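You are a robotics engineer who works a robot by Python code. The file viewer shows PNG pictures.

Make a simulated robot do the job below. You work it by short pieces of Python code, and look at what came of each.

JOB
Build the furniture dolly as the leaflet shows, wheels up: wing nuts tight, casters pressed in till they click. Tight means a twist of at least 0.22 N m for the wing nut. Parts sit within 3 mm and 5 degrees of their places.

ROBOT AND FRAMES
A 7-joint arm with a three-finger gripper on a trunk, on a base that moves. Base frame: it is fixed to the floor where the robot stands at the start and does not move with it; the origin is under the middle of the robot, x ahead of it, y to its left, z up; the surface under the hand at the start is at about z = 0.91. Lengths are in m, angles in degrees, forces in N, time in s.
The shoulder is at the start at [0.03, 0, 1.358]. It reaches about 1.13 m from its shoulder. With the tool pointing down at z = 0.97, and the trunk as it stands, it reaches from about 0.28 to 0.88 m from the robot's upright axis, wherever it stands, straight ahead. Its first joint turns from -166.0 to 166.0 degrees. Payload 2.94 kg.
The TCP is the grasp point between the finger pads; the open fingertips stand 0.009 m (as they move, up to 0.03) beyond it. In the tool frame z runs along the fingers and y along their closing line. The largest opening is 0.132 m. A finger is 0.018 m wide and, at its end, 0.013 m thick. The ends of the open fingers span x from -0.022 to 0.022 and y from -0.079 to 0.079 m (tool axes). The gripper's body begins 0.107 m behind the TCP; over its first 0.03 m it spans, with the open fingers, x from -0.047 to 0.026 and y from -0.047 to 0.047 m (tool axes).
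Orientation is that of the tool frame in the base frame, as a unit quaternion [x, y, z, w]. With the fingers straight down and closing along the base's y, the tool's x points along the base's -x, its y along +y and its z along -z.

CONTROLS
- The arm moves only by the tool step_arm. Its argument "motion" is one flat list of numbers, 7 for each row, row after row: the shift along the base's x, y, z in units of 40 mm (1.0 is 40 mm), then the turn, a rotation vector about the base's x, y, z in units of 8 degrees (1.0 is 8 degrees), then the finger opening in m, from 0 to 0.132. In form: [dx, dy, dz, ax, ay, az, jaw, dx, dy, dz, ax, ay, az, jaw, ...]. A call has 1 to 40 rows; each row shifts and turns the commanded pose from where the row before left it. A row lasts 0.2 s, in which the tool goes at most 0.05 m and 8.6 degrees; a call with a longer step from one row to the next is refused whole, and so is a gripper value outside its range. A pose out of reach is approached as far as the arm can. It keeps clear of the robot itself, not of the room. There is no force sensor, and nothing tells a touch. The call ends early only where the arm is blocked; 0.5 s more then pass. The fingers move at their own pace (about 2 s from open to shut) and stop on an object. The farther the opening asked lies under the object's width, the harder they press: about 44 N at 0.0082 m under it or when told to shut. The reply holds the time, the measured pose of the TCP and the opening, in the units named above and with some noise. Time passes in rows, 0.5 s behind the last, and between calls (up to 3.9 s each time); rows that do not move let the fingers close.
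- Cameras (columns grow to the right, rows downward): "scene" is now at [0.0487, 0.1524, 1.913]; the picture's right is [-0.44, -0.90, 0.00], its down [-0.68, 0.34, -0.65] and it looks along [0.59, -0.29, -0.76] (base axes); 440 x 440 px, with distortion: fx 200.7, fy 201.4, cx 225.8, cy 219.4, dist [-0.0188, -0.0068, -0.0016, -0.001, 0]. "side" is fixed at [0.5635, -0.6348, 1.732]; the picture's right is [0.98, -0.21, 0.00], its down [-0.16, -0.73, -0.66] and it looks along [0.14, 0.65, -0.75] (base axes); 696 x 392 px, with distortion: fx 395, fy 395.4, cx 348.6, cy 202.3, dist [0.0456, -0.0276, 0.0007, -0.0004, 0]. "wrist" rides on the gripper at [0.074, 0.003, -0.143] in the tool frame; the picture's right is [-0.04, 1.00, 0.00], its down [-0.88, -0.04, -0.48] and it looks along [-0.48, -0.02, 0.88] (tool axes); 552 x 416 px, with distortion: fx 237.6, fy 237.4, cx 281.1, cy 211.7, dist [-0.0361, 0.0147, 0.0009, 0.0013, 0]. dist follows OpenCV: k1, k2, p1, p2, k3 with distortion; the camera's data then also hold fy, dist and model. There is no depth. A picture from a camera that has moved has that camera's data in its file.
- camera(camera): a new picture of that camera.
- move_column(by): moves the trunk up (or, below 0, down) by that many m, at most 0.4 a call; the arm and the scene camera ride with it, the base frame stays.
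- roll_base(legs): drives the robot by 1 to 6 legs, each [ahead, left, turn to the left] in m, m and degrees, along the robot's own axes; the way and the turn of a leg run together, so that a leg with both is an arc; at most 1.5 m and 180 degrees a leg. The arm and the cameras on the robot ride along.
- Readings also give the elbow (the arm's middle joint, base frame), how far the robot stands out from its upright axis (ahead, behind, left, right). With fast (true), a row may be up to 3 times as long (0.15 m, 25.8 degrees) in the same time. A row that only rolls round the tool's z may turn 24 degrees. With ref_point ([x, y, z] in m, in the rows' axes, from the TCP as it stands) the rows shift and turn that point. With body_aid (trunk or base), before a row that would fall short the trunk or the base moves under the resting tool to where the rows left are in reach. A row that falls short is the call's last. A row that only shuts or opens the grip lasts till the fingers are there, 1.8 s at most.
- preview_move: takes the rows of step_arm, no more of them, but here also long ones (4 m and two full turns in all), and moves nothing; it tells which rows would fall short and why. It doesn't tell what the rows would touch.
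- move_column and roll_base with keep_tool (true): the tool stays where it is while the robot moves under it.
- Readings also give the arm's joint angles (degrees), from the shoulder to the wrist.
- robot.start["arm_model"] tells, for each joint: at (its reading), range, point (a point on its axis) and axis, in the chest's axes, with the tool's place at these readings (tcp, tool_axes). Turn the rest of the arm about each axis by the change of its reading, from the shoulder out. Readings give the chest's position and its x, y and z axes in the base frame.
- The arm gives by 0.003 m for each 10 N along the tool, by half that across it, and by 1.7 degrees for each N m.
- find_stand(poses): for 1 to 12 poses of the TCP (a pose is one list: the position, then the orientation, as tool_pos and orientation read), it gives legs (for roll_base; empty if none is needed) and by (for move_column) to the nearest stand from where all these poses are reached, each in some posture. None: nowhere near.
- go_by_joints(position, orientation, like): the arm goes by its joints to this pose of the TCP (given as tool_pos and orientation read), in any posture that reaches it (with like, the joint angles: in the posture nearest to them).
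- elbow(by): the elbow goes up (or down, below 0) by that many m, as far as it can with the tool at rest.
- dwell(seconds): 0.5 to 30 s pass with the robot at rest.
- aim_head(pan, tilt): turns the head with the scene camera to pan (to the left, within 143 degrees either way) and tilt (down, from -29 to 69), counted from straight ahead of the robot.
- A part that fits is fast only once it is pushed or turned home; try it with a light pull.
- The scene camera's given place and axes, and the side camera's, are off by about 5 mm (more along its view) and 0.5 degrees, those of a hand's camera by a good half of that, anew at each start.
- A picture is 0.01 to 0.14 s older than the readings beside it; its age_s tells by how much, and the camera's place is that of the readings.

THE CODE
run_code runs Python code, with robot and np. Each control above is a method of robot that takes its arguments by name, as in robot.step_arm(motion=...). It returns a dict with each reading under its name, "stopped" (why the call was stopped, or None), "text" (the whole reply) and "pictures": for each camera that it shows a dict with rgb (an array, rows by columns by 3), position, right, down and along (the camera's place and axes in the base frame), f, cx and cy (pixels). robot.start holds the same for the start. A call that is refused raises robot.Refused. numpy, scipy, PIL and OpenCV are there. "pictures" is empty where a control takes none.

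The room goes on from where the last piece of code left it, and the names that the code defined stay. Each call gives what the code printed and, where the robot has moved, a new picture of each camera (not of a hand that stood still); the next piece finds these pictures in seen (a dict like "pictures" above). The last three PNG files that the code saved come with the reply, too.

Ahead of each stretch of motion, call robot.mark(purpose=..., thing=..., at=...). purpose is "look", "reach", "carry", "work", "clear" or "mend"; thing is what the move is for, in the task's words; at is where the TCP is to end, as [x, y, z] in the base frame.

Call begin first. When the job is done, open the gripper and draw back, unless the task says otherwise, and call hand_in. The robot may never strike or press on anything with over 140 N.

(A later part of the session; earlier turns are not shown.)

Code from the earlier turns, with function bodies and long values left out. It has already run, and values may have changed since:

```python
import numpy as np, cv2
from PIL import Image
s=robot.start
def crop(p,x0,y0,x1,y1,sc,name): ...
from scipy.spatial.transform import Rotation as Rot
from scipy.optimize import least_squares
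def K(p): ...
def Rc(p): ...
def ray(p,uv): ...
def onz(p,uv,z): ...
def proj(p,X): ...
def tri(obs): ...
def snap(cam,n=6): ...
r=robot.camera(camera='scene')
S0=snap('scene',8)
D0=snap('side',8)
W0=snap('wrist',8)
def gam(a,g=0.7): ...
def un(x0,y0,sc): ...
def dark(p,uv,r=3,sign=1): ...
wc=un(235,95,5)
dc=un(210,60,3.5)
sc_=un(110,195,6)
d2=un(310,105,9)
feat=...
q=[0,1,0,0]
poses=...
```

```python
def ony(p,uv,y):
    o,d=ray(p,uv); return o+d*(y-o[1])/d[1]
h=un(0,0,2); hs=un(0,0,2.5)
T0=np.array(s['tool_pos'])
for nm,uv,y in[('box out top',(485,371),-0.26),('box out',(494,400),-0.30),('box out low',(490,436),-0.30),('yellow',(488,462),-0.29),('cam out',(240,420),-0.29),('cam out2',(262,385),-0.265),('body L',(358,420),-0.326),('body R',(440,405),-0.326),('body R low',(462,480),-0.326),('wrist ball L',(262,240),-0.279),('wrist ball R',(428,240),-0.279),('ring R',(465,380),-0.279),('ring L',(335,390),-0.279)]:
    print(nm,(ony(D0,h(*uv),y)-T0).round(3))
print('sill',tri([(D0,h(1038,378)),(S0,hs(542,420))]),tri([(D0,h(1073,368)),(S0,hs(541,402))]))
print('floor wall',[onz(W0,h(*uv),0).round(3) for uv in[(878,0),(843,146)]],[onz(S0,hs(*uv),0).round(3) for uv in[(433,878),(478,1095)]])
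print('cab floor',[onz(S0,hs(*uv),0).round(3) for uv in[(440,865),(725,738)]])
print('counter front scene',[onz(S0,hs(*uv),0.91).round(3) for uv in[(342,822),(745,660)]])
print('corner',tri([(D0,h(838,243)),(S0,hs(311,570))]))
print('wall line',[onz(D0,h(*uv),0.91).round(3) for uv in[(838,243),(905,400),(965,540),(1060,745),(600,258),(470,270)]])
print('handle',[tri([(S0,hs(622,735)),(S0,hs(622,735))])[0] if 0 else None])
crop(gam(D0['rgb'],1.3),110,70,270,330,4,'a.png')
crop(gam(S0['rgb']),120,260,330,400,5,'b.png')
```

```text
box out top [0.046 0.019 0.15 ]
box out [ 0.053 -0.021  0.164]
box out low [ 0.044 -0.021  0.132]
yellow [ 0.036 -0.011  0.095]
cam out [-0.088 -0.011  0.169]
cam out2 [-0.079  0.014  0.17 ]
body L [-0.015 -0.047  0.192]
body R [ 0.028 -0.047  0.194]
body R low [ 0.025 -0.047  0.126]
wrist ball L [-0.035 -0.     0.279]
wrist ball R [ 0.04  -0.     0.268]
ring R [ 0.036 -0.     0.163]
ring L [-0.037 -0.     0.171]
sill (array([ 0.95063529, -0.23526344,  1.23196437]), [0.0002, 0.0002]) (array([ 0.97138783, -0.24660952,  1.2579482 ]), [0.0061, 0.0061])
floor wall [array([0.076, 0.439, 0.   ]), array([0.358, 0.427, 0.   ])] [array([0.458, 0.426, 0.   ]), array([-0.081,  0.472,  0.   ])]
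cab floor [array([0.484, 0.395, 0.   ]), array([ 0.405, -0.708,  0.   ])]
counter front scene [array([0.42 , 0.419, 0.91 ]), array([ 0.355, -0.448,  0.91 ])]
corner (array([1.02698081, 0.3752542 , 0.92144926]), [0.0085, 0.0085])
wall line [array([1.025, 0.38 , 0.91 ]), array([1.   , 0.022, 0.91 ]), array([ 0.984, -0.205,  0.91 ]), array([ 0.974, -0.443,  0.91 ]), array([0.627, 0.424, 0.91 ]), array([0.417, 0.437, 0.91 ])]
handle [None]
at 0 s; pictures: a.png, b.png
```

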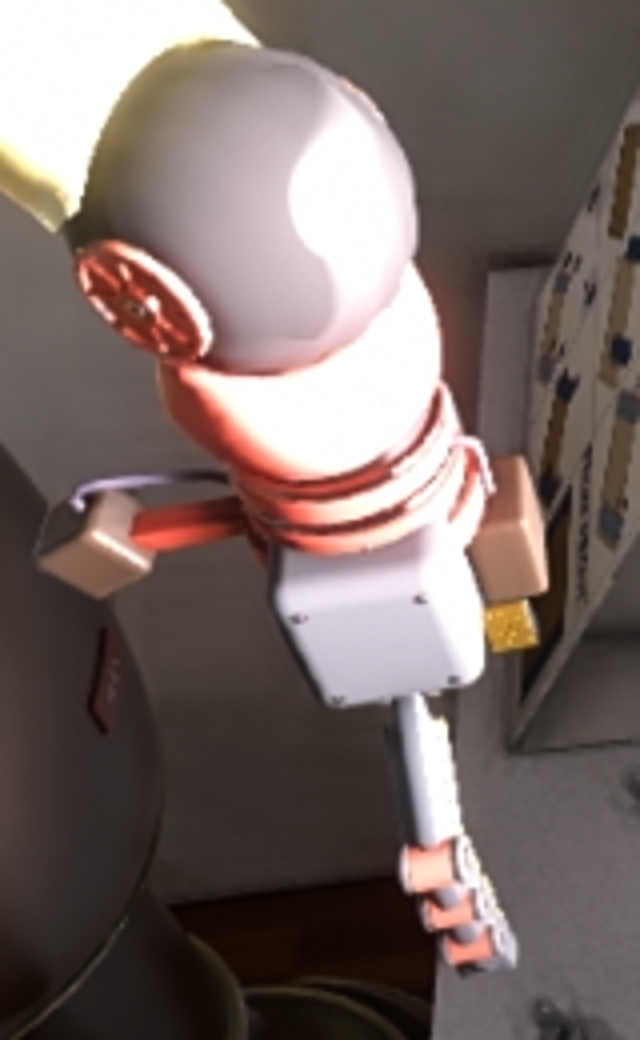

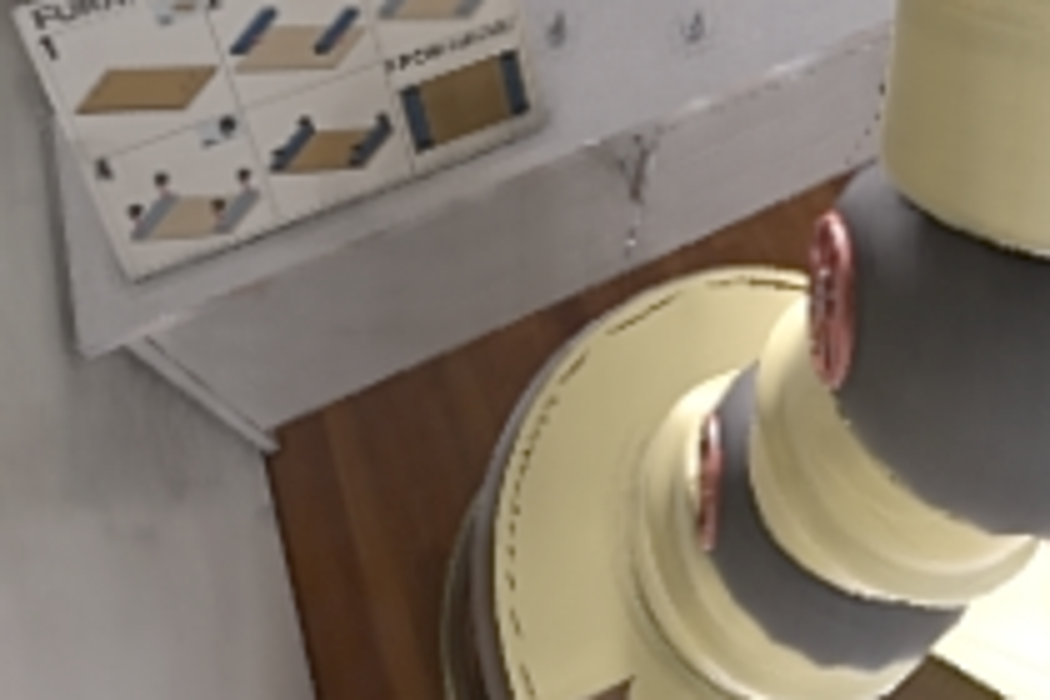

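```python
AM=s['arm_model']; at=np.array(AM['at']); PT=np.array(AM['point']); AX=np.array(AM['axis']); AX/=np.linalg.norm(AX,axis=1)[:,None]; RNG=np.array(AM['range'])
def fk(q):
    R=np.eye(3);t=np.zeros(3);pts=[]
    for i in range(7):
        pts.append(R@PT[i]+t)
        Ri=Rot.from_rotvec(AX[i]*np.radians(q[i]-at[i])).as_matrix()
        t=t+R@(PT[i]-Ri@PT[i]);R=R@Ri
    return R@np.array(AM['tcp'])+t,R@np.array(AM['tool_axes']).T,np.array(pts)
def Rdown(yaw): return Rot.from_euler('z',yaw,degrees=True).as_matrix()@np.diag([-1.,1,-1])
def ik(X,R,chest,q0=at):
    def f(q):
        p,Rr,_=fk(q); return np.r_[(p+chest-X)*100,Rot.from_matrix(Rr@R.T).as_rotvec()*20,(q-q0)*1e-4]
    r=least_squares(f,np.clip(q0,RNG[:,0]+.1,RNG[:,1]-.1),bounds=(RNG[:,0],RNG[:,1])); return r.x,np.linalg.norm(r.fun[:3])/100
tg={'barA':[0.735,-0.32,0.93],'barB':[0.80,0.205,0.93],'sockA1':[0.87,-0.225,0.99],'sockB1':[0.90,0.115,0.99],'c3':[0.945,0.29,0.985],'c3up':[0.945,0.29,1.06],'stB1':[0.83,0.115,0.965],'n1':[0.44,-0.247,0.92]}
for st in[(0.09,0.10),(0.10,0.12),(0.11,0.13)]:
    ch=np.array([st[0]+0.008,st[1],1.356]);print(st)
    for k,X in tg.items():
        q,e=ik(np.array(X),Rdown(-4),ch); _,_,pts=fk(q)
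        print('  ',k,q.round(0),round(e,4),'ext',round(np.linalg.norm(pts[5]-pts[1]),3))
print('trunk top',[onz(S0,hs(*uv),1.12).round(3) for uv in[(545,930),(680,787),(850,960)]])
print(robot.find_stand(poses=[[0.735,-0.32,0.93]+[0,1,0,0],[0.87,-0.225,1.0,0,1,0,0],[0.9,0.115,1.0,0,1,0,0]])['text'])
for x in(0.74,0.81,0.88): print(robot.find_stand(poses=[[x,0.295,1.0,0,1,0,0]])['text'])
```

```text
(0.09, 0.1)
   barA [ 35.  62.  17.  56.  -0.  44. -31.] 0.0 ext 0.76
   barB [-9. 53. 24. 67.  0. 37. 13.] 0.0 ext 0.703
   sockA1 [ 24.  71.   7.  43.  -0.  59. -20.] 0.0 ext 0.821
   sockB1 [-1. 62. 13. 52.  0. 52.  5.] 0.0 ext 0.783
   c3 [-13.  82.   0.  32.   0.  66.  17.] 0.0 ext 0.849
   c3up [-13.  74.   1.  35.   0.  69.  17.] 0.0 ext 0.844
   stB1 [-1. 53. 22. 65.  0. 41.  5.] 0.0 ext 0.718
   n1 [ 48.  29.  44.  94.  -0.  13. -43.] 0.0 ext 0.5
(0.1, 0.12)
   barA [ 36.  63.  17.  56.  -0.  45. -32.] 0.0 ext 0.763
   barB [-7. 51. 25. 69.  0. 35. 11.] 0.0 ext 0.691
   sockA1 [ 25.  71.   7.  43.  -0.  59. -21.] 0.0 ext 0.82
   sockB1 [ 0. 60. 15. 54.  0. 51.  3.] 0.0 ext 0.773
   c3 [-12.  76.   4.  38.   0.  62.  16.] 0.0 ext 0.836
   c3up [-12.  69.   5.  40.   0.  66.  16.] 0.0 ext 0.83
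   stB1 [ 1. 51. 23. 66.  0. 40.  3.] 0.0 ext 0.708
   n1 [ 50.  30.  43.  93.  -0.  14. -46.] 0.0 ext 0.508
(0.11, 0.13)
   barA [ 37.  62.  17.  56.  -0.  45. -33.] 0.0 ext 0.761
   barB [-6. 49. 27. 70.  0. 34. 10.] 0.0 ext 0.68
   sockA1 [ 26.  70.   8.  44.  -0.  58. -22.] 0.0 ext 0.815
   sockB1 [ 1. 59. 16. 57.  0. 49.  3.] 0.0 ext 0.763
   c3 [-11.  73.   7.  42.   0.  59.  15.] 0.0 ext 0.824
   c3up [-11.  66.   7.  44.   0.  63.  15.] 0.0 ext 0.818
   stB1 [ 1. 50. 24. 68.  0. 39.  3.] 0.0 ext 0.698
   n1 [ 52.  30.  43.  93.  -0.  14. -47.] 0.0 ext 0.51
trunk top [array([0.1  , 0.155, 1.12 ]), array([ 0.168, -0.098,  1.12 ]), array([-0.101, -0.171,  1.12 ])]
legs: [[0.075, -0.075, 0.0]]
by: 0.0
legs: [[0.075, 0.075, 0.0]]
by: 0.0
legs: [[0.075, 0.15, 0.0]]
by: 0.0
legs: [[0.075, 0.15, 0.0]]
by: 0.0
at 0 s; pictures: scene, wrist, side
```

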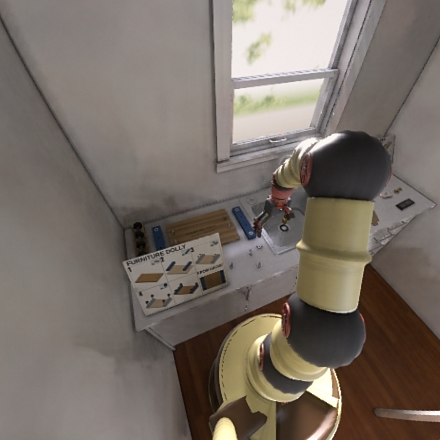

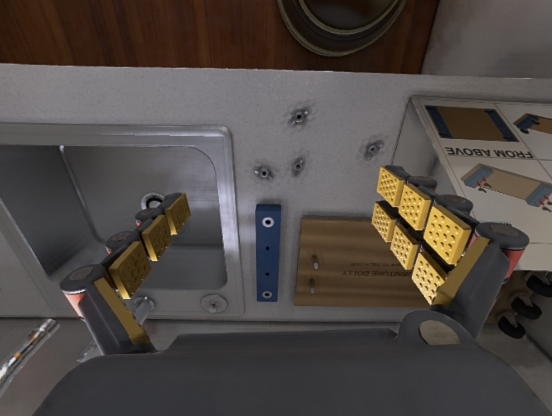

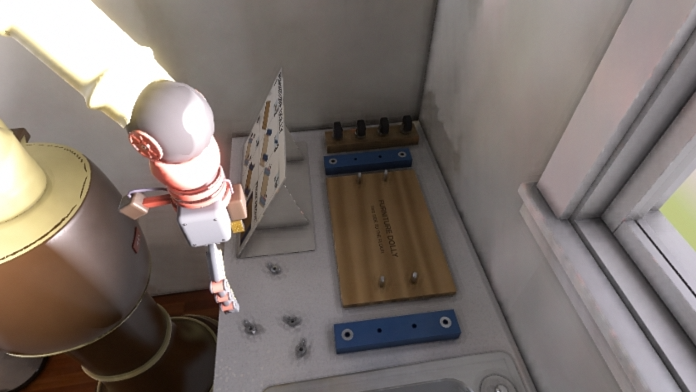

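```python
robot.mark(purpose='reach',thing='first blue bar (stand from which all dolly parts are in reach)',at=[0.458,-0.279,1.214])
r=robot.roll_base(legs=[[0.104,0.12,0]],keep_tool=True)
print(r['text'])
```

```text
clock: 4.0
tool_pos: [0.4582, -0.275, 1.2129]
orientation: [-0.001, 1.0, 0.001, -0.001]
opening: 0.1317
joint angles: [51.1, 6.5, 27.3, 100.4, 0.1, 45.7, -51.1]
elbow: [0.2509, -0.0224, 1.745]
trunk travel left (down, up): [-0.422, 0.118]
robot x, y, heading: [0.1037, 0.1208, -0.1]
stands out: [0.418, 0.275, 0.27, 0.487]
chest position: [0.1079, 0.1201, 1.3568]
chest axes: [[1.0, 0.0013, -0.0025], [-0.0013, 1.0, 0.0021], [0.0025, -0.0021, 1.0]]
head pan, tilt: [-26.4, 49.0]
at 4 s; pictures: scene, wrist, side
```

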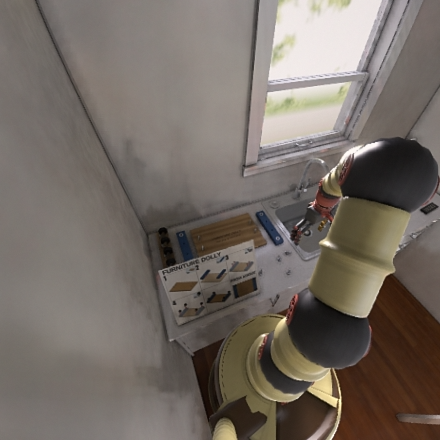

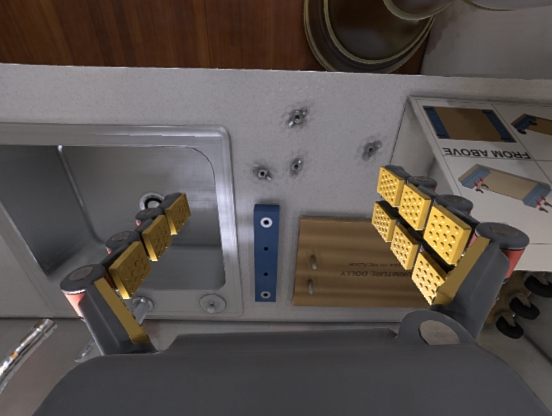

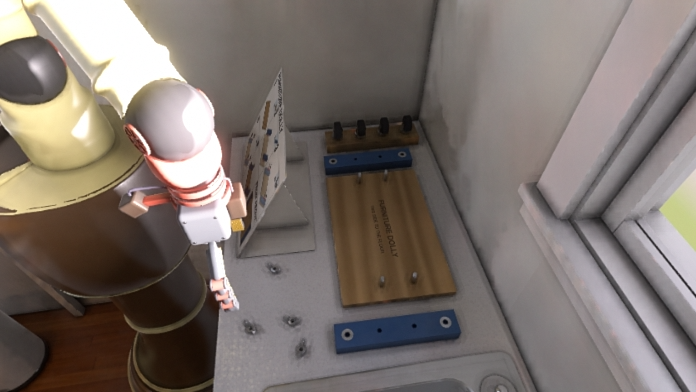

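```python
from scipy.spatial.transform import Slerp
class St: pass
C=St(); C.p=np.array(r['tool_pos']); C.yaw=0.0; C.jaw=0.132; C.last=r; C.tilt=np.zeros(2)
VIEWS={'W0':dict(W0,tool=np.array(s['tool_pos']),quat=np.array(s['orientation']))}
def shot(name,n=6):
    p=snap('wrist',n); p['tool']=np.array(C.last['tool_pos']); p['quat']=np.array(C.last['orientation']); VIEWS[name]=p; return p
shot('W1')
def yawof(q):
    M=Rot.from_quat(q).as_matrix(); return np.degrees(np.arctan2(-M[0,1],M[1,1]))
def plan(wps,v=0.04,w=8.0,rnd=0.03,jaw=None,jaw_from=0.0,ease=True):
    """wps: list of (x,y,z,yaw). corners rounded. returns rows"""
    P=np.array([np.r_[C.p,C.yaw]]+[list(a) for a in wps],float)
    wt=np.array([1,1,1,v/w])
    Q=P*wt; pts=[Q[0]]
    for i in range(1,len(Q)-1):
        a,b=Q[i-1]-Q[i],Q[i+1]-Q[i]; la,lb=np.linalg.norm(a),np.linalg.norm(b)
        d=min(rnd,la/2,lb/2); A=Q[i]+a/max(la,1e-9)*d;B=Q[i]+b/max(lb,1e-9)*d
        for t in np.linspace(0,1,12): pts.append((1-t)**2*A+2*t*(1-t)*Q[i]+t*t*B)
    pts.append(Q[-1]); pts=np.array(pts)
    dd=np.diff(pts,axis=0); seg=np.maximum(np.linalg.norm(dd[:,:3],axis=1),np.abs(dd[:,3])); L=np.r_[0,np.cumsum(seg)]
    n=max(1,int(np.ceil(L[-1]/v)))
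    if ease and n>=3:
        sp=np.ones(n+1); sp[0]=0.55; sp[-1]=0.4
        if sp.sum()*v<L[-1]: sp=np.r_[0.55,np.ones(n),0.4]
    else: sp=np.ones(n)
    ss=np.r_[0,np.cumsum(sp)]/sp.sum()*L[-1]
    X=np.array([np.interp(ss,L+np.arange(len(L))*1e-12,pts[:,k]) for k in range(4)]).T/wt
    D=np.diff(X,axis=0); rows=[]
    for i,d in enumerate(D):
        j=C.jaw if (jaw is None or i<jaw_from*len(D)) else jaw
        rows.append([d[0]/.04,d[1]/.04,d[2]/.04,0,0,d[3]/8,j])
    return rows
def send(rows,show=True,**kw):
    for i in range(0,len(rows),40):
        ch=np.array(rows[i:i+40],float)
        r=robot.step_arm(motion=[float(x) for x in ch.ravel()],**kw)
        C.p=C.p+ch[:,:3].sum(0)*.04; C.yaw+=ch[:,5].sum()*8; C.jaw=ch[-1,6]; C.last=r
        if r['stopped']: print('STOPPED',r['stopped'],r['text']); break
    if show: stat()
    return r
def stat():
    r=C.last; M=Rot.from_quat(r['orientation']).as_matrix()
    print('t',r['clock'],'pos',r['tool_pos'],'err mm',((np.array(r['tool_pos'])-C.p)*1000).round(1),'yaw %.2f/%.2f'%(yawof(r['orientation']),C.yaw),'tilt',np.degrees(M[:2,2]).round(2),'open',r['opening'],'q',r['joint angles'],'chest',r['chest position'])
def go(wps,**kw): return send(plan(wps,**kw))
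def grip(j,n=1): return send([[0,0,0,0,0,0,j]]*n)
robot.mark(purpose='reach',thing='first blue bar',at=[0.735,-0.32,0.925])
r=go([(0.66,-0.315,1.13,-3.5),(0.735,-0.319,1.03,-4.6)],jaw=0.08,rnd=0.06)
print(r['text'])
p=shot('W2')
Image.fromarray(gam(p['rgb'])).resize((1104,832),Image.BICUBIC).save('a.png')
```

```text
t 7.1 pos [0.7331, -0.317, 1.0324] err mm [-1.9  2.   2.4] yaw -4.47/-4.60 tilt [-0.11  0.23] open 0.0797 q [36.5, 49.5, 20.6, 60.2, 0.2, 49.6, -31.9] chest [0.1121, 0.1189, 1.3574]
clock: 7.1
tool_pos: [0.7331, -0.317, 1.0324]
orientation: [0.039, 0.999, 0.002, -0.001]
opening: 0.0797
joint angles: [36.5, 49.5, 20.6, 60.2, 0.2, 49.6, -31.9]
elbow: [0.4503, -0.1104, 1.5417]
joints allow a turn about the tool's z of: [200.0, -140.0]
trunk travel left (down, up): [-0.422, 0.118]
robot x, y, heading: [0.1036, 0.1207, -0.1]
stands out: [0.695, 0.275, 0.27, 0.505]
chest position: [0.1121, 0.1189, 1.3574]
chest axes: [[1.0, 0.0014, -0.0054], [-0.0013, 1.0, 0.0027], [0.0054, -0.0027, 1.0]]
head pan, tilt: [-26.4, 49.0]
at 7 s; pictures: scene, wrist, side, a.png
```

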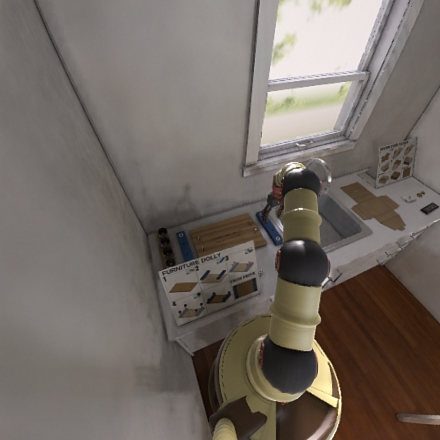

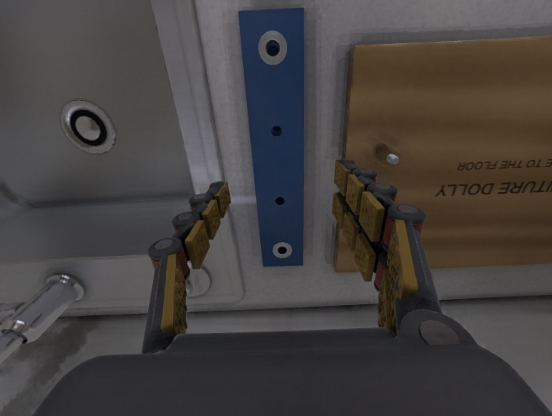

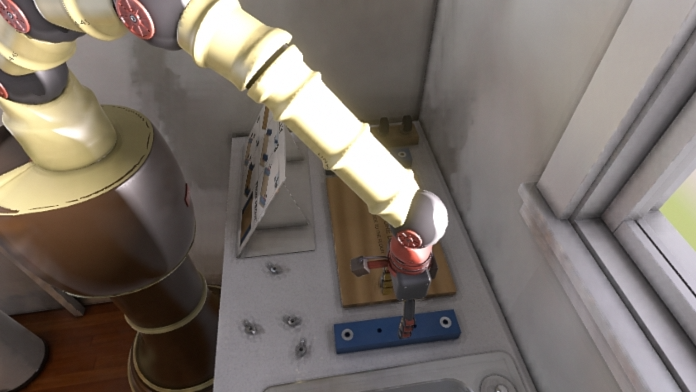

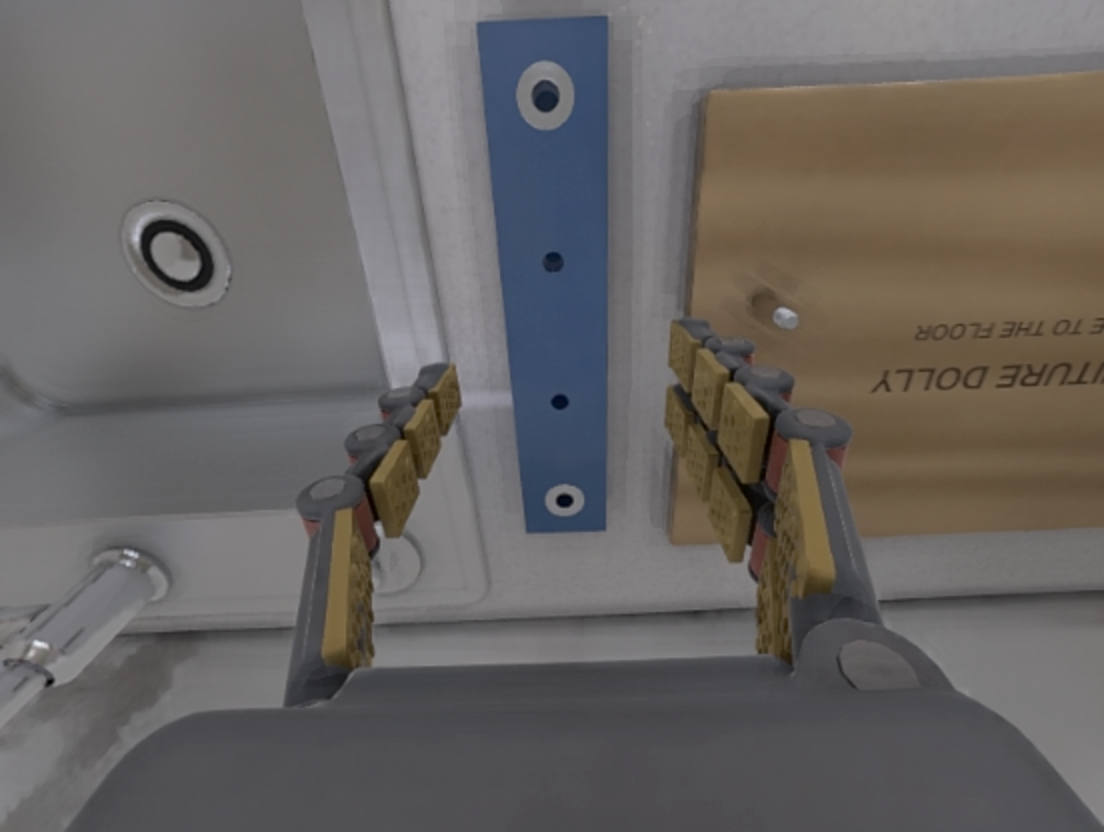

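```python
from scipy.ndimage import map_coordinates, gaussian_filter
def samp(p,X,ch=None):
    uv=proj(p,X.reshape(-1,3)); g=p['rgb'].astype(float); g=g.mean(2) if ch is None else g@np.array(ch,float)
    return map_coordinates(g,[uv[:,1],uv[:,0]],order=3,mode='nearest').reshape(X.shape[:-1])
def circ(p,uv,z,r0,sign,dr=None,ch=None,angs=None):
    """sign=+1: brighter outside"""
    c=onz(p,uv,z); dr=dr or r0*0.45
    th=np.radians(np.arange(0,360,10.)) if angs is None else np.radians(angs); E=np.c_[np.cos(th),np.sin(th),0*th]
    r=r0
    for it in range(4):
        rs=np.linspace(r-dr,r+dr,61)
        G=samp(p,c+E[:,None,:]*rs[None,:,None],ch); g=np.gradient(gaussian_filter(G,(0,1.5)),axis=1)*sign
        g=np.clip(g-0.5*g.max(1,keepdims=True),0,None); re=(g*rs).sum(1)/(g.sum(1)+1e-9)
        P_=c[:2]+E[:,:2]*re[:,None]
        f=least_squares(lambda a:(np.linalg.norm(P_-a[:2],axis=1)-a[2])*1000,np.r_[c[:2],r],loss='soft_l1',f_scale=0.15)
        c=np.r_[f.x[:2],z]; r=f.x[2]
    return proj(p,c)[0],r,float(np.median(np.abs(f.fun))),c
def ortho(p,c,z,half,res,name=None,g=0.7,hy=None):
    hy=hy or half
    a=np.arange(-half,half,res); b=np.arange(-hy,hy,res)
    X=np.stack(np.broadcast_arrays(c[0]+a[:,None],c[1]+b[None,:],z),-1)   # rows +x, cols +y
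    uv=proj(p,X.reshape(-1,3)).reshape(len(a),len(b),2).astype(np.float32)
    im=gam(cv2.remap(p['rgb'],uv[...,0],uv[...,1],cv2.INTER_CUBIC),g)
    if name: Image.fromarray(im).save(name)
    return im
for k,p in VIEWS.items():
    Rt=Rot.from_quat(p['quat']).as_matrix()
    print(k,(Rt.T@(p['position']-p['tool'])*1000).round(2),Rot.from_matrix(Rt.T@Rc(p)).as_rotvec(degrees=True).round(2))
VIEWS['D0']=D0
OBS=[]
def addc(v,name,uv,z,r0,sign,**kw):
    u,rr,e,c=circ(VIEWS[v],uv,z,r0,sign,**kw); OBS.append((v,name,u)); print(v,name,u.round(2),'r',round(rr*1000,2),'e',round(e,2),c.round(4))
zb=0.938
for v,uvs in{'W0':[(267.5,221.7),(267.1,248),(267,273.6),(266.7,294.2)],'W1':[(266,222),(266,248),(266,274),(265.5,294.5)],'W2':[h(545,96),h(553,262),h(560,402),h(564,500)],'D0':[(347,334.1),(379.1,330),(414,325.4),(445.1,321.4)]}.items():
    addc(v,'As0',uvs[0],zb,0.011,-1,ch=[1,0,0]);addc(v,'As1',uvs[3],zb,0.011,-1,ch=[1,0,0])
    for n_,uv in(('Ah0',uvs[1]),('Ah1',uvs[2])):
        if v=='W2': addc(v,n_,uv,zb,0.0043,1,ch=[0,0,1])
        else: u=dark(VIEWS[v],uv,3); OBS.append((v,n_,np.array(u))); print(v,n_,u)
crop(gam(VIEWS['W2']['rgb']),230,0,430,280,4,'a.png')
```

```text
W0 [  74.19    3.3  -142.95] [-22.05 -22.94  90.41]
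W1 [  75.39    2.04 -144.45] [-22.02 -22.95  90.39]
W2 [  73.29    3.88 -142.13] [-21.76 -22.81  90.53]
W0 As0 [267.64 221.79] r 11.79 e 0.11 [ 0.6331 -0.3137  0.938 ]
W0 As1 [266.67 294.2 ] r 12.1 e 0.15 [ 0.8417 -0.331   0.938 ]
W0 Ah0 (267.0479881875232, 247.97046880767817)
W0 Ah1 (266.9514739229025, 273.7070294784581)
W1 As0 [265.9  222.03] r 11.84 e 0.14 [ 0.6326 -0.314   0.938 ]
W1 As1 [265.05 294.36] r 12.04 e 0.2 [ 0.8414 -0.3313  0.938 ]
W1 Ah0 (265.57472178060414, 248.22098569157393)
W1 Ah1 (265.4158316633266, 273.8064128256513)
W2 As0 [272.19  47.77] r 12.13 e 0.06 [ 0.6312 -0.3112  0.938 ]
W2 As1 [281.88 249.84] r 12.11 e 0.11 [ 0.8395 -0.3284  0.938 ]
W2 Ah0 [276.12 130.76] r 4.9 e 0.1 [ 0.6982 -0.3167  0.938 ]
W2 Ah1 [279.5  200.56] r 4.76 e 0.08 [ 0.7722 -0.3228  0.938 ]
D0 As0 [346.95 334.1 ] r 12.14 e 0.13 [ 0.6314 -0.3038  0.938 ]
D0 As1 [445.1  321.64] r 12.07 e 0.12 [ 0.8392 -0.3206  0.938 ]
D0 Ah0 (379.0689556509298, 329.9336194563663)
D0 Ah1 (413.80539656582175, 325.4738348323794)
at 7 s; pictures: a.png
```

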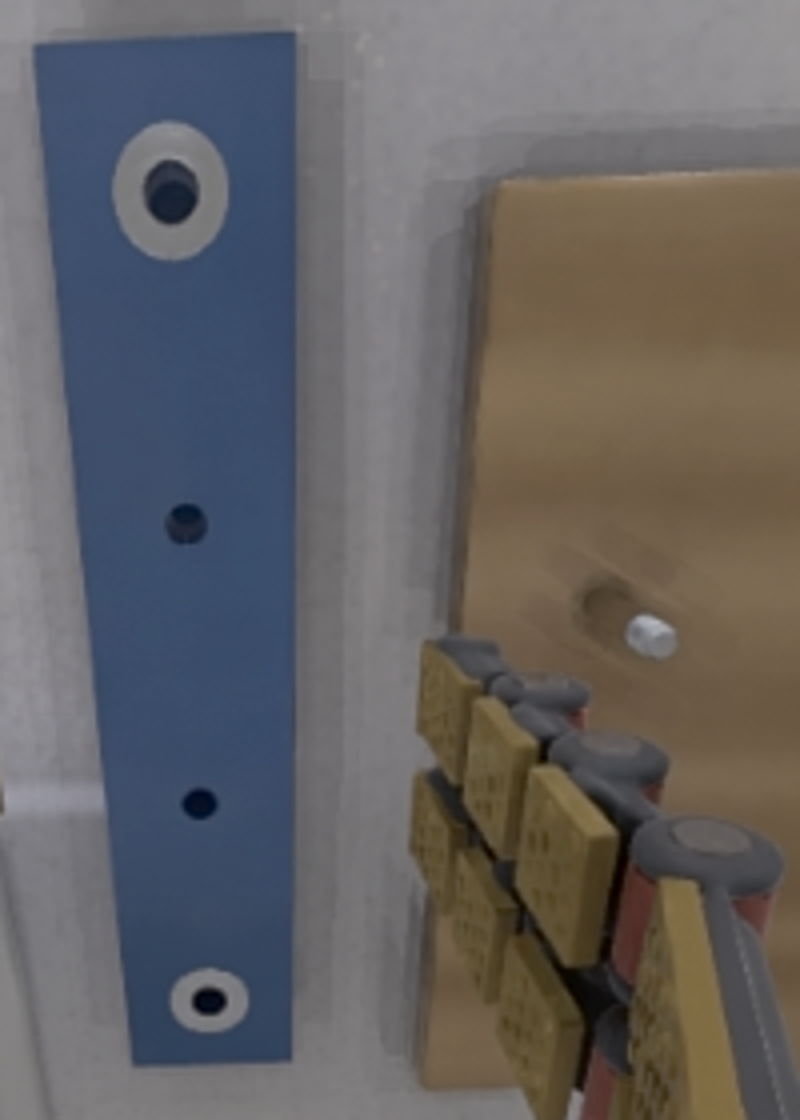

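```python
ps=[robot.camera(camera='wrist')['pictures']['wrist'] for i in range(4)]
for q_ in ps: print(q_['position'],q_['along'],q_['age_s'])
def corner(p,uv,w=3):
    g=p['rgb'].astype(np.float32).mean(2) ; c=np.array([[uv]],np.float32)
    cv2.cornerSubPix(g,c,(w,w),(-1,-1),(3,50,1e-3)); return c[0,0].astype(float)
CAL=dict(w=np.zeros(6),d=np.zeros(6),pv={})
def fix(p,x,pv=None):
    R=Rc(p); q=dict(p); R2=R@Rot.from_rotvec(np.radians(x[:3])).as_matrix(); pos=p['position']+R@x[3:6]/1000
    if pv is not None: R2=Rot.from_rotvec(np.radians(pv[:3])).as_matrix()@R2; pos=pos+pv[3:]/1000
    q['position']=pos; q['right'],q['down'],q['along']=R2.T; return q
def V(n,pv=False): return fix(VIEWS[n],CAL['d'] if n[0]=='D' else CAL['w'],CAL['pv'].get(n) if pv else None)
PTS={}
def BA(extra=None,verbose=True,sv=(0.03,0.2)):
    names=sorted({n for v,n,u in OBS if sum(1 for o in OBS if o[1]==n)>=2}); vs=sorted({v for v,n,u in OBS if v[0]!='D'})
    X0=[PTS[n] if n in PTS else tri([(V(v),u) for v,m,u in OBS if m==n])[0] for n in names]
    x0=np.r_[CAL['w'],CAL['d'],np.concatenate([CAL['pv'].get(v,np.zeros(6)) for v in vs]),np.ravel(X0)*1000]
    byv={}
    for v,n,u in OBS:
        if n in names: byv.setdefault(v,[]).append((names.index(n),u))
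    def f(x,split=False):
        X=x[12+6*len(vs):].reshape(-1,3)/1000; res=[];d={}
        for v,l in byv.items():
            p=fix(VIEWS[v],x[6:12]) if v[0]=='D' else fix(VIEWS[v],x[:6],x[12+6*vs.index(v):18+6*vs.index(v)])
            e=proj(p,X[[i for i,u in l]])-np.array([u for i,u in l]); res.append(e.ravel()/0.25); d[v]={names[i]:e[k].round(1).tolist() for k,(i,u) in enumerate(l)}
        if split: return d
        res+=[x[:3]/0.3,x[3:6]/2.5,x[6:9]/0.5,x[9:12]/np.array([5,5,8.]),(x[12:12+6*len(vs)].reshape(-1,6)/np.repeat(sv,3)).ravel()]
        if extra: res.append(extra(dict(zip(names,X)),x))
        return np.concatenate(res)
    o=least_squares(f,x0,loss='soft_l1',f_scale=2.0); x=o.x
    CAL['w'],CAL['d']=x[:6],x[6:12]
    for i,v in enumerate(vs): CAL['pv'][v]=x[12+6*i:18+6*i]
    sd=np.sqrt(np.diag(np.linalg.inv(o.jac.T@o.jac)))
    for i,n in enumerate(names): PTS[n]=x[12+6*len(vs)+3*i:][:3]/1000
    print('wrist',x[:6].round(2),sd[:6].round(2));print('side',x[6:12].round(2),sd[6:12].round(2),'cost',round(o.cost,1))
    if verbose:
        for i,n in enumerate(names): print(n,PTS[n].round(4),sd[12+6*len(vs)+3*i:][:3].round(1))
    for v,d in f(x,True).items():
        bad={k:e for k,e in d.items() if np.hypot(*e)>0.7}
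        if bad or verbose: print(v,CAL['pv'].get(v,np.zeros(1)).round(2),'big',bad)
for k,(a,b,c) in feat.items():
    if k[0]=='n':
        a=dark(W0,a,2); OBS.extend([('W0',k,np.array(a)),('D0',k,np.array(dark(D0,b,2))),('W1',k,np.array(dark(VIEWS['W1'],(a[0]-1.7,a[1]+.3),2)))])
def ex(P,x):
    zs=[P[k][2] for k in('As0','As1','Ah0','Ah1')]; zn=[P[k][2] for k in('n1','n2','n3','n4')]
    return np.r_[(np.array(zs)-np.mean(zs))/0.0002,(np.array(zn)-np.mean(zn))/0.0005]
BA(ex)
```

```text
[ 0.6606 -0.308   1.1747] [ 0.4682 -0.0551 -0.8819] 0.081
[ 0.6606 -0.308   1.1747] [ 0.4682 -0.0551 -0.8819] 0.081
[ 0.6606 -0.308   1.1747] [ 0.4682 -0.0551 -0.8819] 0.081
[ 0.6606 -0.308   1.1747] [ 0.4682 -0.0551 -0.8819] 0.081
wrist [ 0.11  0.51  0.05  0.11 -0.19 -0.05] [0.1  0.15 0.25 2.39 2.37 2.37]
side [-0.27 -0.12 -0.09  1.89  0.19 -1.26] [0.27 0.25 0.21 3.89 3.93 3.03] cost 9.6
Ah0 [ 0.6976 -0.3145  0.939 ] [2.4 2.6 2.6]
Ah1 [ 0.7713 -0.3202  0.939 ] [2.5 2.5 2.7]
As0 [ 0.6309 -0.3092  0.939 ] [2.4 2.6 2.6]
As1 [ 0.8382 -0.3256  0.939 ] [2.5 2.5 2.7]
n1 [ 0.4336 -0.2429  0.9156] [2.5 3.  2.9]
n2 [ 0.4954 -0.1063  0.9157] [2.7 3.1 2.9]
n3 [ 0.5223 -0.2457  0.9155] [2.5 2.8 2.8]
n4 [ 0.5336 -0.3111  0.9161] [2.5 2.8 2.8]
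W0 [ 0.    0.02  0.   -0.14  0.01  0.02] big {}
W1 [ 0.   -0.02 -0.    0.15  0.01 -0.02] big {}
W2 [-0.   -0.    0.   -0.   -0.02  0.  ] big {}
D0 [0.] big {}
at 7 s; pictures: none, as the robot has not moved
```

```python
crop(gam(VIEWS['W2']['rgb']),190,145,380,245,6,'a.png')
crop(gam(VIEWS['W0']['rgb']),140,180,210,250,10,'b.png')
crop(gam(VIEWS['W0']['rgb']),360,155,430,255,10,'c.png')
db=un(325,255,8); D=V('D0')
print('bar corners',[onz(D,db(*uv),0.939).round(4) for uv in[(73,554),(1030,435),(1088,622),(92,752)]])
c=onz(D,db(92,752),0.939)
for z in(0.915,0.912,0.909,0.906): print(z,(proj(D,[c[0],c[1],z])[0]+.5-[325,255])*8-.5)
w2=un(230,0,4);print('bar corners W2',[onz(V('W2'),w2(*uv),0.939).round(4) for uv in[(34,45),(296,32),(292,1060),(134,1065)]])
```

```text
bar corners [array([ 0.6082, -0.2819,  0.939 ]), array([ 0.8659, -0.3022,  0.939 ]), array([ 0.8608, -0.3536,  0.939 ]), array([ 0.6034, -0.3336,  0.939 ])]
0.915 [ 94.22982898 788.07183811]
0.912 [ 94.50167144 792.47083288]
0.909 [ 94.77202598 796.84604802]
0.906 [ 95.04090489 801.19767603]
bar corners W2 [array([ 0.6034, -0.3324,  0.939 ]), array([ 0.6076, -0.2812,  0.939 ]), array([ 0.8648, -0.3021,  0.939 ]), array([ 0.8604, -0.3524,  0.939 ])]
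at 7 s; pictures: a.png, b.png, c.png
```

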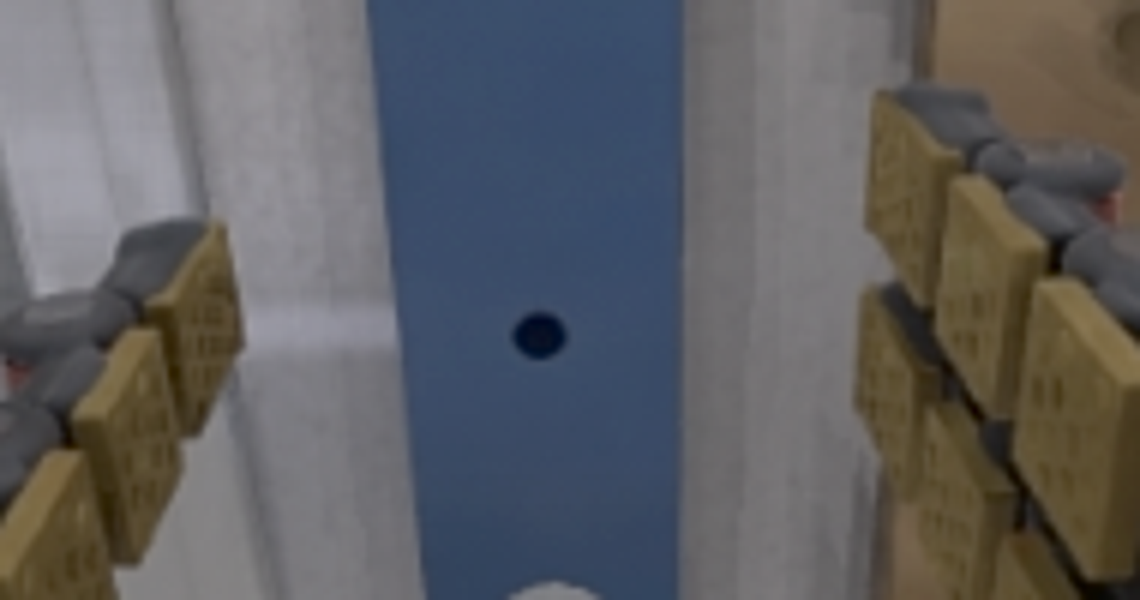

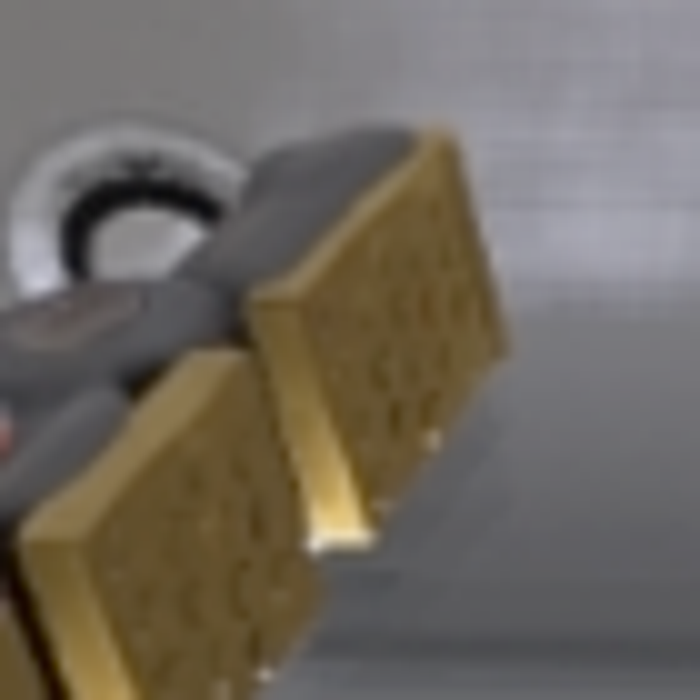

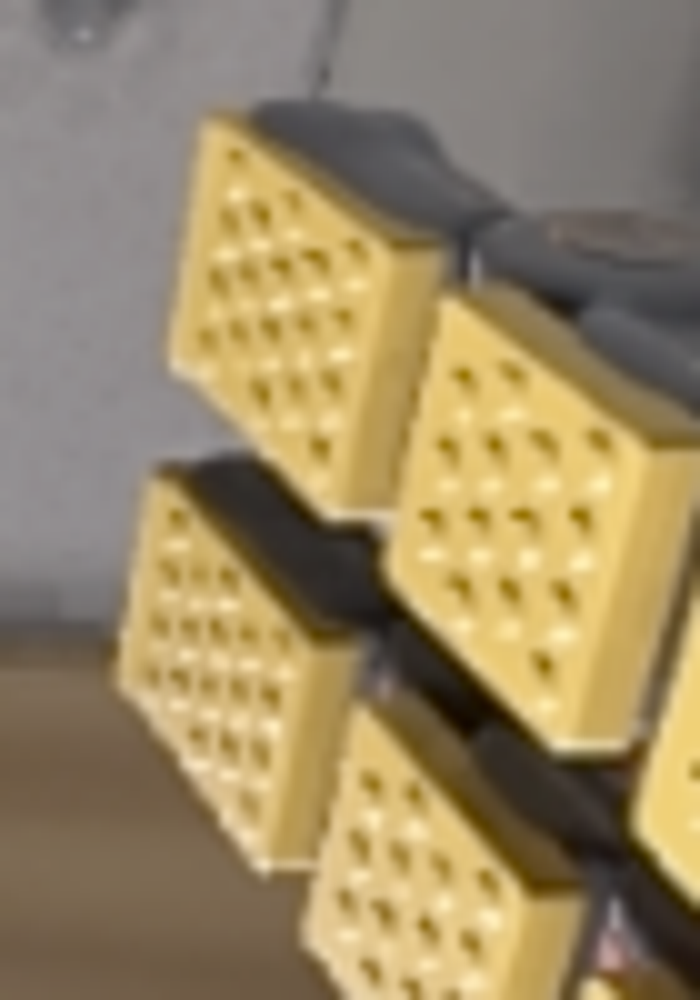

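```python
def mount():
    ps=[];rs=[]
    for k,p in VIEWS.items():
        if k[0]=='D': continue
        Rt=Rot.from_quat(p['quat']).as_matrix(); ps.append(Rt.T@(p['position']-p['tool'])); rs.append(Rt.T@Rc(p))
    return np.mean(ps,0),Rot.from_matrix(np.array(rs)).mean().as_matrix()
MP,MR=mount(); print(MP,MR.round(4))
def TC():
    p=dict(W0); p['position']=MP; p['right'],p['down'],p['along']=MR.T; return fix(p,CAL['w'])
fa=un(190,145,6);fb=un(140,180,10);fc=un(360,155,10)
for nm,op,L,R_ in[('open',0.1317,[fb(452,128),fb(510,352),fb(295,300),fb(378,538)],[fc(205,118),fc(168,370),fc(158,470),fc(117,682),fc(390,242),fc(270,872)]),
               ('80',0.0797,[fa(222,222),fa(245,345),fa(165,305),fa(198,435)],[fa(876,92),fa(865,228),fa(864,292),fa(855,380),fa(945,155)])]:
    print(nm,'L',[(ony(TC(),u,-op/2)*1000).round(1) for u in L]);print('  R',[(ony(TC(),u,op/2)*1000).round(1) for u in R_])
```

```text
[ 0.07428631  0.00307252 -0.14317536] [[-4.400e-02 -8.785e-01 -4.757e-01]
 [ 9.990e-01 -3.890e-02 -2.070e-02]
 [-3.000e-04 -4.762e-01  8.794e-01]]
open L [array([ 10.6, -65.9,   9.8]), array([ -7.6, -65.9,  10.1]), array([ 11.1, -65.9, -17.1]), array([ -7. , -65.9, -15.7])]
  R [array([25.8, 65.9,  3.2]), array([ 8.4, 65.9,  2.8]), array([ 1.4, 65.9,  1.8]), array([-16.2,  65.9,   2.9]), array([ 27.1,  65.9, -22.9]), array([-13.8,  65.9, -23.9])]
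80 L [array([ 10.3, -39.8,  28.3]), array([ -8.2, -39.8,  30.3]), array([ 12.4, -39.8,  -2. ]), array([ -5.9, -39.8,   1.5])]
  R [array([27.4, 39.8, 15.7]), array([10.5, 39.8, 16.6]), array([ 2.9, 39.8, 14.9]), array([-10. ,  39.8,  16.5]), array([ 30. ,  39.8, -14.4])]
at 7 s; pictures: none, as the robot has not moved
```

```python
FING=[(0.1317,0.009,0.0015,[((9,-1),fb(452,128)),((-9,-1),fb(510,352)),((22,1),fc(205,118)),((4,1),fc(168,370)),((-4,1),fc(158,470)),((-22,1),fc(117,682))]),
      (0.0797,None,None,[((9,-1),fa(222,222)),((-9,-1),fa(245,345)),((22,1),fa(876,92)),((4,1),fa(865,228)),((-4,1),fa(864,292))])]
def fingres(x,show=False):
    p=dict(W0); p['position']=MP; p['right'],p['down'],p['along']=MR.T; p=fix(p,x[:6]); res=[]
    for op,z0,sz,l in FING:
        uv=np.array([u for a,u in l]); XY=np.array([[a[0]/1000,a[1]*op/2] for a,u in l])
        z=z0 or 0.025
        for it in range(2):
            e=(proj(p,np.c_[XY,np.full(len(l),z)])-uv).ravel(); e2=(proj(p,np.c_[XY,np.full(len(l),z+1e-4)])-uv).ravel(); J=(e2-e)/1e-4
            z-=J@e/(J@J)
        e=(proj(p,np.c_[XY,np.full(len(l),z)])-uv).ravel(); res.append(e/0.7)
        if z0: res.append([(z-z0)/sz])
        if show: print(op,'tip z',round(z,4),e.round(1))
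    return np.concatenate(res)
def ex(P,x):
    zs=[P[k][2] for k in('As0','As1','Ah0','Ah1')]; zn=[P[k][2] for k in('n1','n2','n3','n4')]
    return np.r_[(np.array(zs)-np.mean(zs))/0.0002,(np.array(zn)-np.mean(zn))/0.0005,fingres(x)]
BA(ex); fingres(CAL['w'],True); print(TC()['position'])
def tool(p):
    R=Rc(p)@MR.T; return p['position']-R@MP,R
for k in('W0','W1','W2'): t,R=tool(VIEWS[k]); print(k,t.round(4),VIEWS[k]['tool'],np.degrees(R[:2,2]).round(2))
```

```text
wrist [ 0.11  0.43 -0.01 -1.07  1.69  3.16] [0.1  0.11 0.14 0.42 0.72 1.24]
side [-0.35 -0.04 -0.14  3.79  1.22 -0.23] [0.26 0.24 0.17 3.84 3.86 2.46] cost 14.7
Ah0 [ 0.7005 -0.3165  0.9372] [0.5 0.4 1.7]
Ah1 [ 0.7742 -0.3221  0.9373] [0.6 0.4 1.8]
As0 [ 0.6339 -0.3111  0.9373] [0.4 0.5 1.7]
As1 [ 0.8411 -0.3275  0.9373] [0.8 0.5 1.8]
n1 [ 0.4367 -0.245   0.9137] [0.6 0.8 2.2]
n2 [ 0.4984 -0.1085  0.9139] [0.7 1.1 2.2]
n3 [ 0.5253 -0.2477  0.9136] [0.7 0.7 2.1]
n4 [ 0.5367 -0.3131  0.9143] [0.7 0.7 2.1]
W0 [ 0.    0.02  0.   -0.15  0.01  0.01] big {}
W1 [ 0.   -0.02 -0.    0.14  0.01 -0.03] big {}
W2 [-0.   -0.    0.    0.01 -0.02  0.02] big {}
D0 [0.] big {}
0.1317 tip z 0.0083 [ 0.1 -0.2  0.   0.2  0.5 -0.5  0.1 -0.4 -0.5  0.   0.   0.7]
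0.0797 tip z 0.0257 [ 0.6 -0.3  0.1  0.8 -0.4 -0.1 -0.1  0.7 -0.6 -0.3]
[ 0.07134463  0.00187022 -0.14120202]
W0 [ 0.4585 -0.2785  1.2137] [ 0.4582 -0.2789  1.2138] [-0.02  0.04]
W1 [ 0.4573 -0.276   1.2143] [ 0.4582 -0.275   1.2129] [-0.03  0.12]
W2 [ 0.7337 -0.3164  1.0311] [ 0.7331 -0.317   1.0324] [-0.29  0.21]
at 7 s; pictures: none, as the robot has not moved
```

```python
def now():
    p=robot.camera(camera='wrist')['pictures']['wrist']; t,R=tool(p)
    return t,np.degrees(np.arctan2(-R[0,1],R[1,1])),np.degrees(R[:2,2])
def sync(pr=True):
    t,y,tl=now(); y=y+360*round((C.yaw-y)/360)
    if pr: print('true',t.round(4),'off mm',((t-C.p)*1000).round(1),'yaw %.2f (%.2f)'%(y,y-C.yaw),'tilt',tl.round(2))
    C.p=t;C.yaw=y;C.tilt=tl
def level(rows,goal=(0,0)):
    # tool z = (tx,ty,-1); rotation about x by a: ty+=a ; about y by b: tx-=b
    d=np.array(goal)-C.tilt; n=len(rows)
    for r_ in rows: r_[3]+=d[1]/8/n; r_[4]+=-d[0]/8/n
    C.tilt=np.array(goal,float); return rows
def chk():
    t,y,tl=now(); y=y+360*round((C.yaw-y)/360); print('true',t.round(4),'off mm',((t-C.p)*1000).round(1),'yaw %.2f (%.2f)'%(y,y-C.yaw),'tilt',tl.round(2))
sync()
cA=(PTS['As0']+PTS['As1'])/2; d=PTS['As1']-PTS['As0']; yA=np.degrees(np.arctan2(d[1],d[0])); print(cA,yA)
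robot.mark(purpose='reach',thing='first blue bar',at=[cA[0],cA[1],0.944])
send(level(plan([(cA[0],cA[1],0.99,yA),(cA[0],cA[1],0.944,yA)],v=0.025,jaw=0.07)))
chk(); p=shot('W3')
Image.fromarray(gam(p['rgb'])).resize((1104,832),Image.BICUBIC).save('a.png')
```

```text
true [ 0.7337 -0.3164  1.0311] off mm [-1.3  2.6  1.1] yaw -4.55 (0.05) tilt [-0.29  0.21]
[ 0.73748587 -0.31932794  0.93727593] -4.518613682648936
t 9.1 pos [0.7383, -0.3202, 0.9443] err mm [ 0.8 -0.9  0.3] yaw -4.59/-4.52 tilt [-0.11  0.23] open 0.07 q [36.5, 58.1, 21.1, 55.1, 0.3, 45.3, -32.1] chest [0.1125, 0.1186, 1.3574]
true [ 0.7387 -0.3202  0.945 ] off mm [ 1.2 -0.9  1. ] yaw -4.52 (0.00) tilt [-0.02  0.11]
at 9 s; pictures: scene, wrist, side, a.png
```

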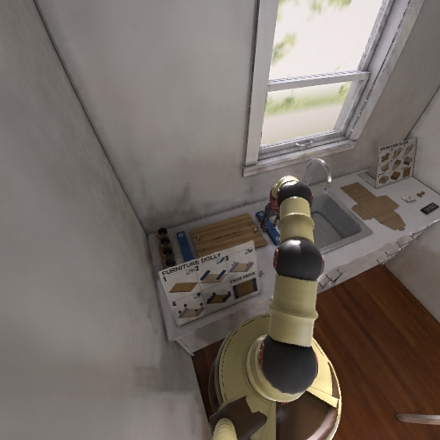

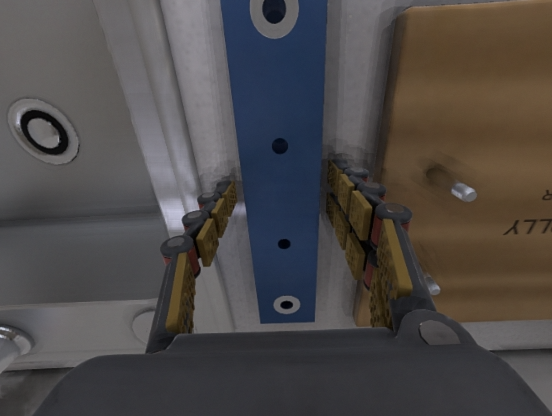

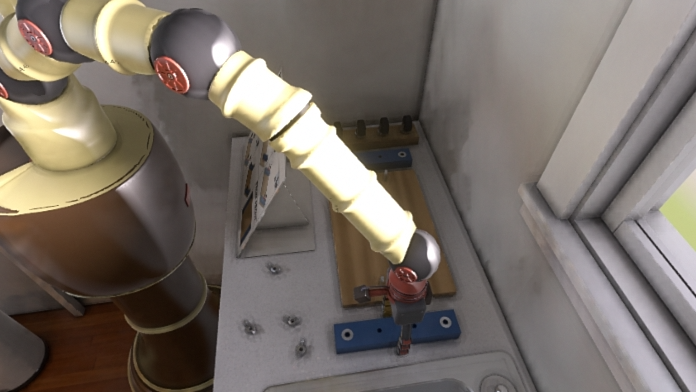

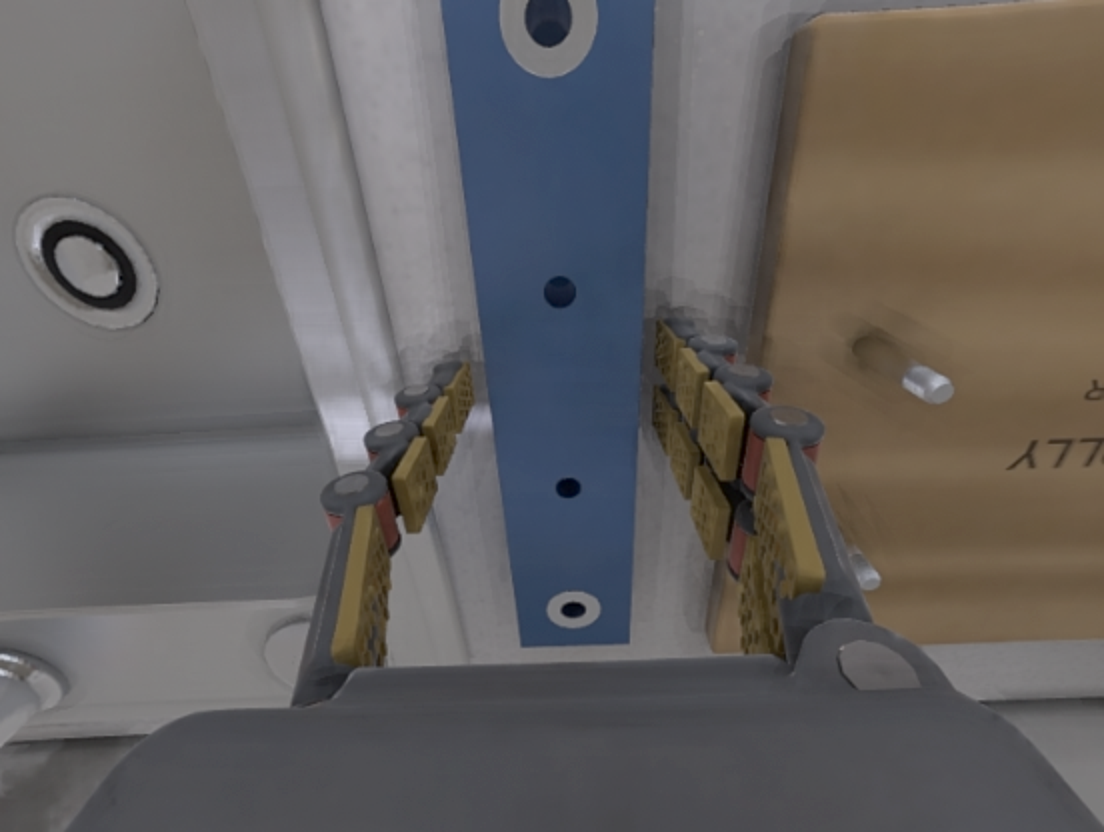

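```python
zb=0.9373
addc('W3','Ah0',h(560,292),zb,0.0047,1,ch=[0,0,1]);addc('W3','Ah1',h(568,488),zb,0.0047,1,ch=[0,0,1]);addc('W3','As1',h(573,609),zb,0.012,-1,ch=[1,0,0])
addc('W3','As0',h(548,20),zb,0.012,-1,ch=[1,0,0],angs=np.arange(-100,101,8.))
BA(ex)
def tile(items,name,g=0.7):
    ims=[]
    for p,u,v,hw,sc in items:
        x0,y0=int(u-hw),int(v-hw); im=Image.fromarray(gam(p['rgb'],g)).crop((x0,y0,x0+2*hw,y0+2*hw)).resize((2*hw*sc,2*hw*sc),Image.BICUBIC); ims.append(im)
        print('tile origin',x0,y0,'scale',sc)
    W=sum(i.width for i in ims);H=max(i.height for i in ims); o=Image.new('RGB',(W,H));x=0
    for i in ims:o.paste(i,(x,0));x+=i.width
    o.save(name)
tile([(VIEWS['W3'],452,185,30,10),(VIEWS['W3'],430,285,15,20)],'a.png')
tile([(VIEWS['W2'],388,155,15,20),(VIEWS['W0'],315,277,20,15)],'b.png')
```

```text
W3 Ah0 [279.47 145.75] r 5.05 e 0.04 [ 0.6989 -0.3165  0.9373]
W3 Ah1 [283.67 243.6 ] r 4.87 e 0.06 [ 0.7742 -0.3228  0.9373]
W3 As1 [286.32 304.56] r 12.32 e 0.1 [ 0.843  -0.3285  0.9373]
W3 As0 [273.76   8.83] r 12.28 e 0.03 [ 0.6306 -0.3109  0.9373]
wrist [-0.05  0.37 -0.05 -0.87  1.26  3.07] [0.07 0.07 0.13 0.31 0.69 1.24]
side [-0.37 -0.07 -0.19  4.1   0.69  0.86] [0.26 0.24 0.16 3.88 3.84 2.42] cost 18.1
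Ah0 [ 0.7005 -0.3166  0.9393] [0.4 0.3 1.5]
Ah1 [ 0.7738 -0.3223  0.9393] [0.5 0.3 1.5]
As0 [ 0.6342 -0.3114  0.9393] [0.3 0.3 1.5]
As1 [ 0.8406 -0.3276  0.9394] [0.7 0.3 1.5]
n1 [ 0.4374 -0.2454  0.9153] [0.5 0.7 2.1]
n2 [ 0.4988 -0.1095  0.9155] [0.7 0.9 2.1]
n3 [ 0.5257 -0.2481  0.9152] [0.6 0.6 2. ]
n4 [ 0.5371 -0.3133  0.9159] [0.7 0.5 2. ]
W0 [ 0.    0.02  0.   -0.12  0.02  0.01] big {}
W1 [ 0.   -0.02 -0.    0.17  0.01 -0.02] big {}
W2 [-0.01 -0.01 -0.   -0.   -0.09  0.17] big {}
D0 [0.] big {}
W3 [ 0.    0.01  0.   -0.04  0.06 -0.16] big {}
tile origin 422 155 scale 10
tile origin 415 270 scale 20
tile origin 373 140 scale 20
tile origin 295 257 scale 15
at 9 s; pictures: a.png, b.png
```

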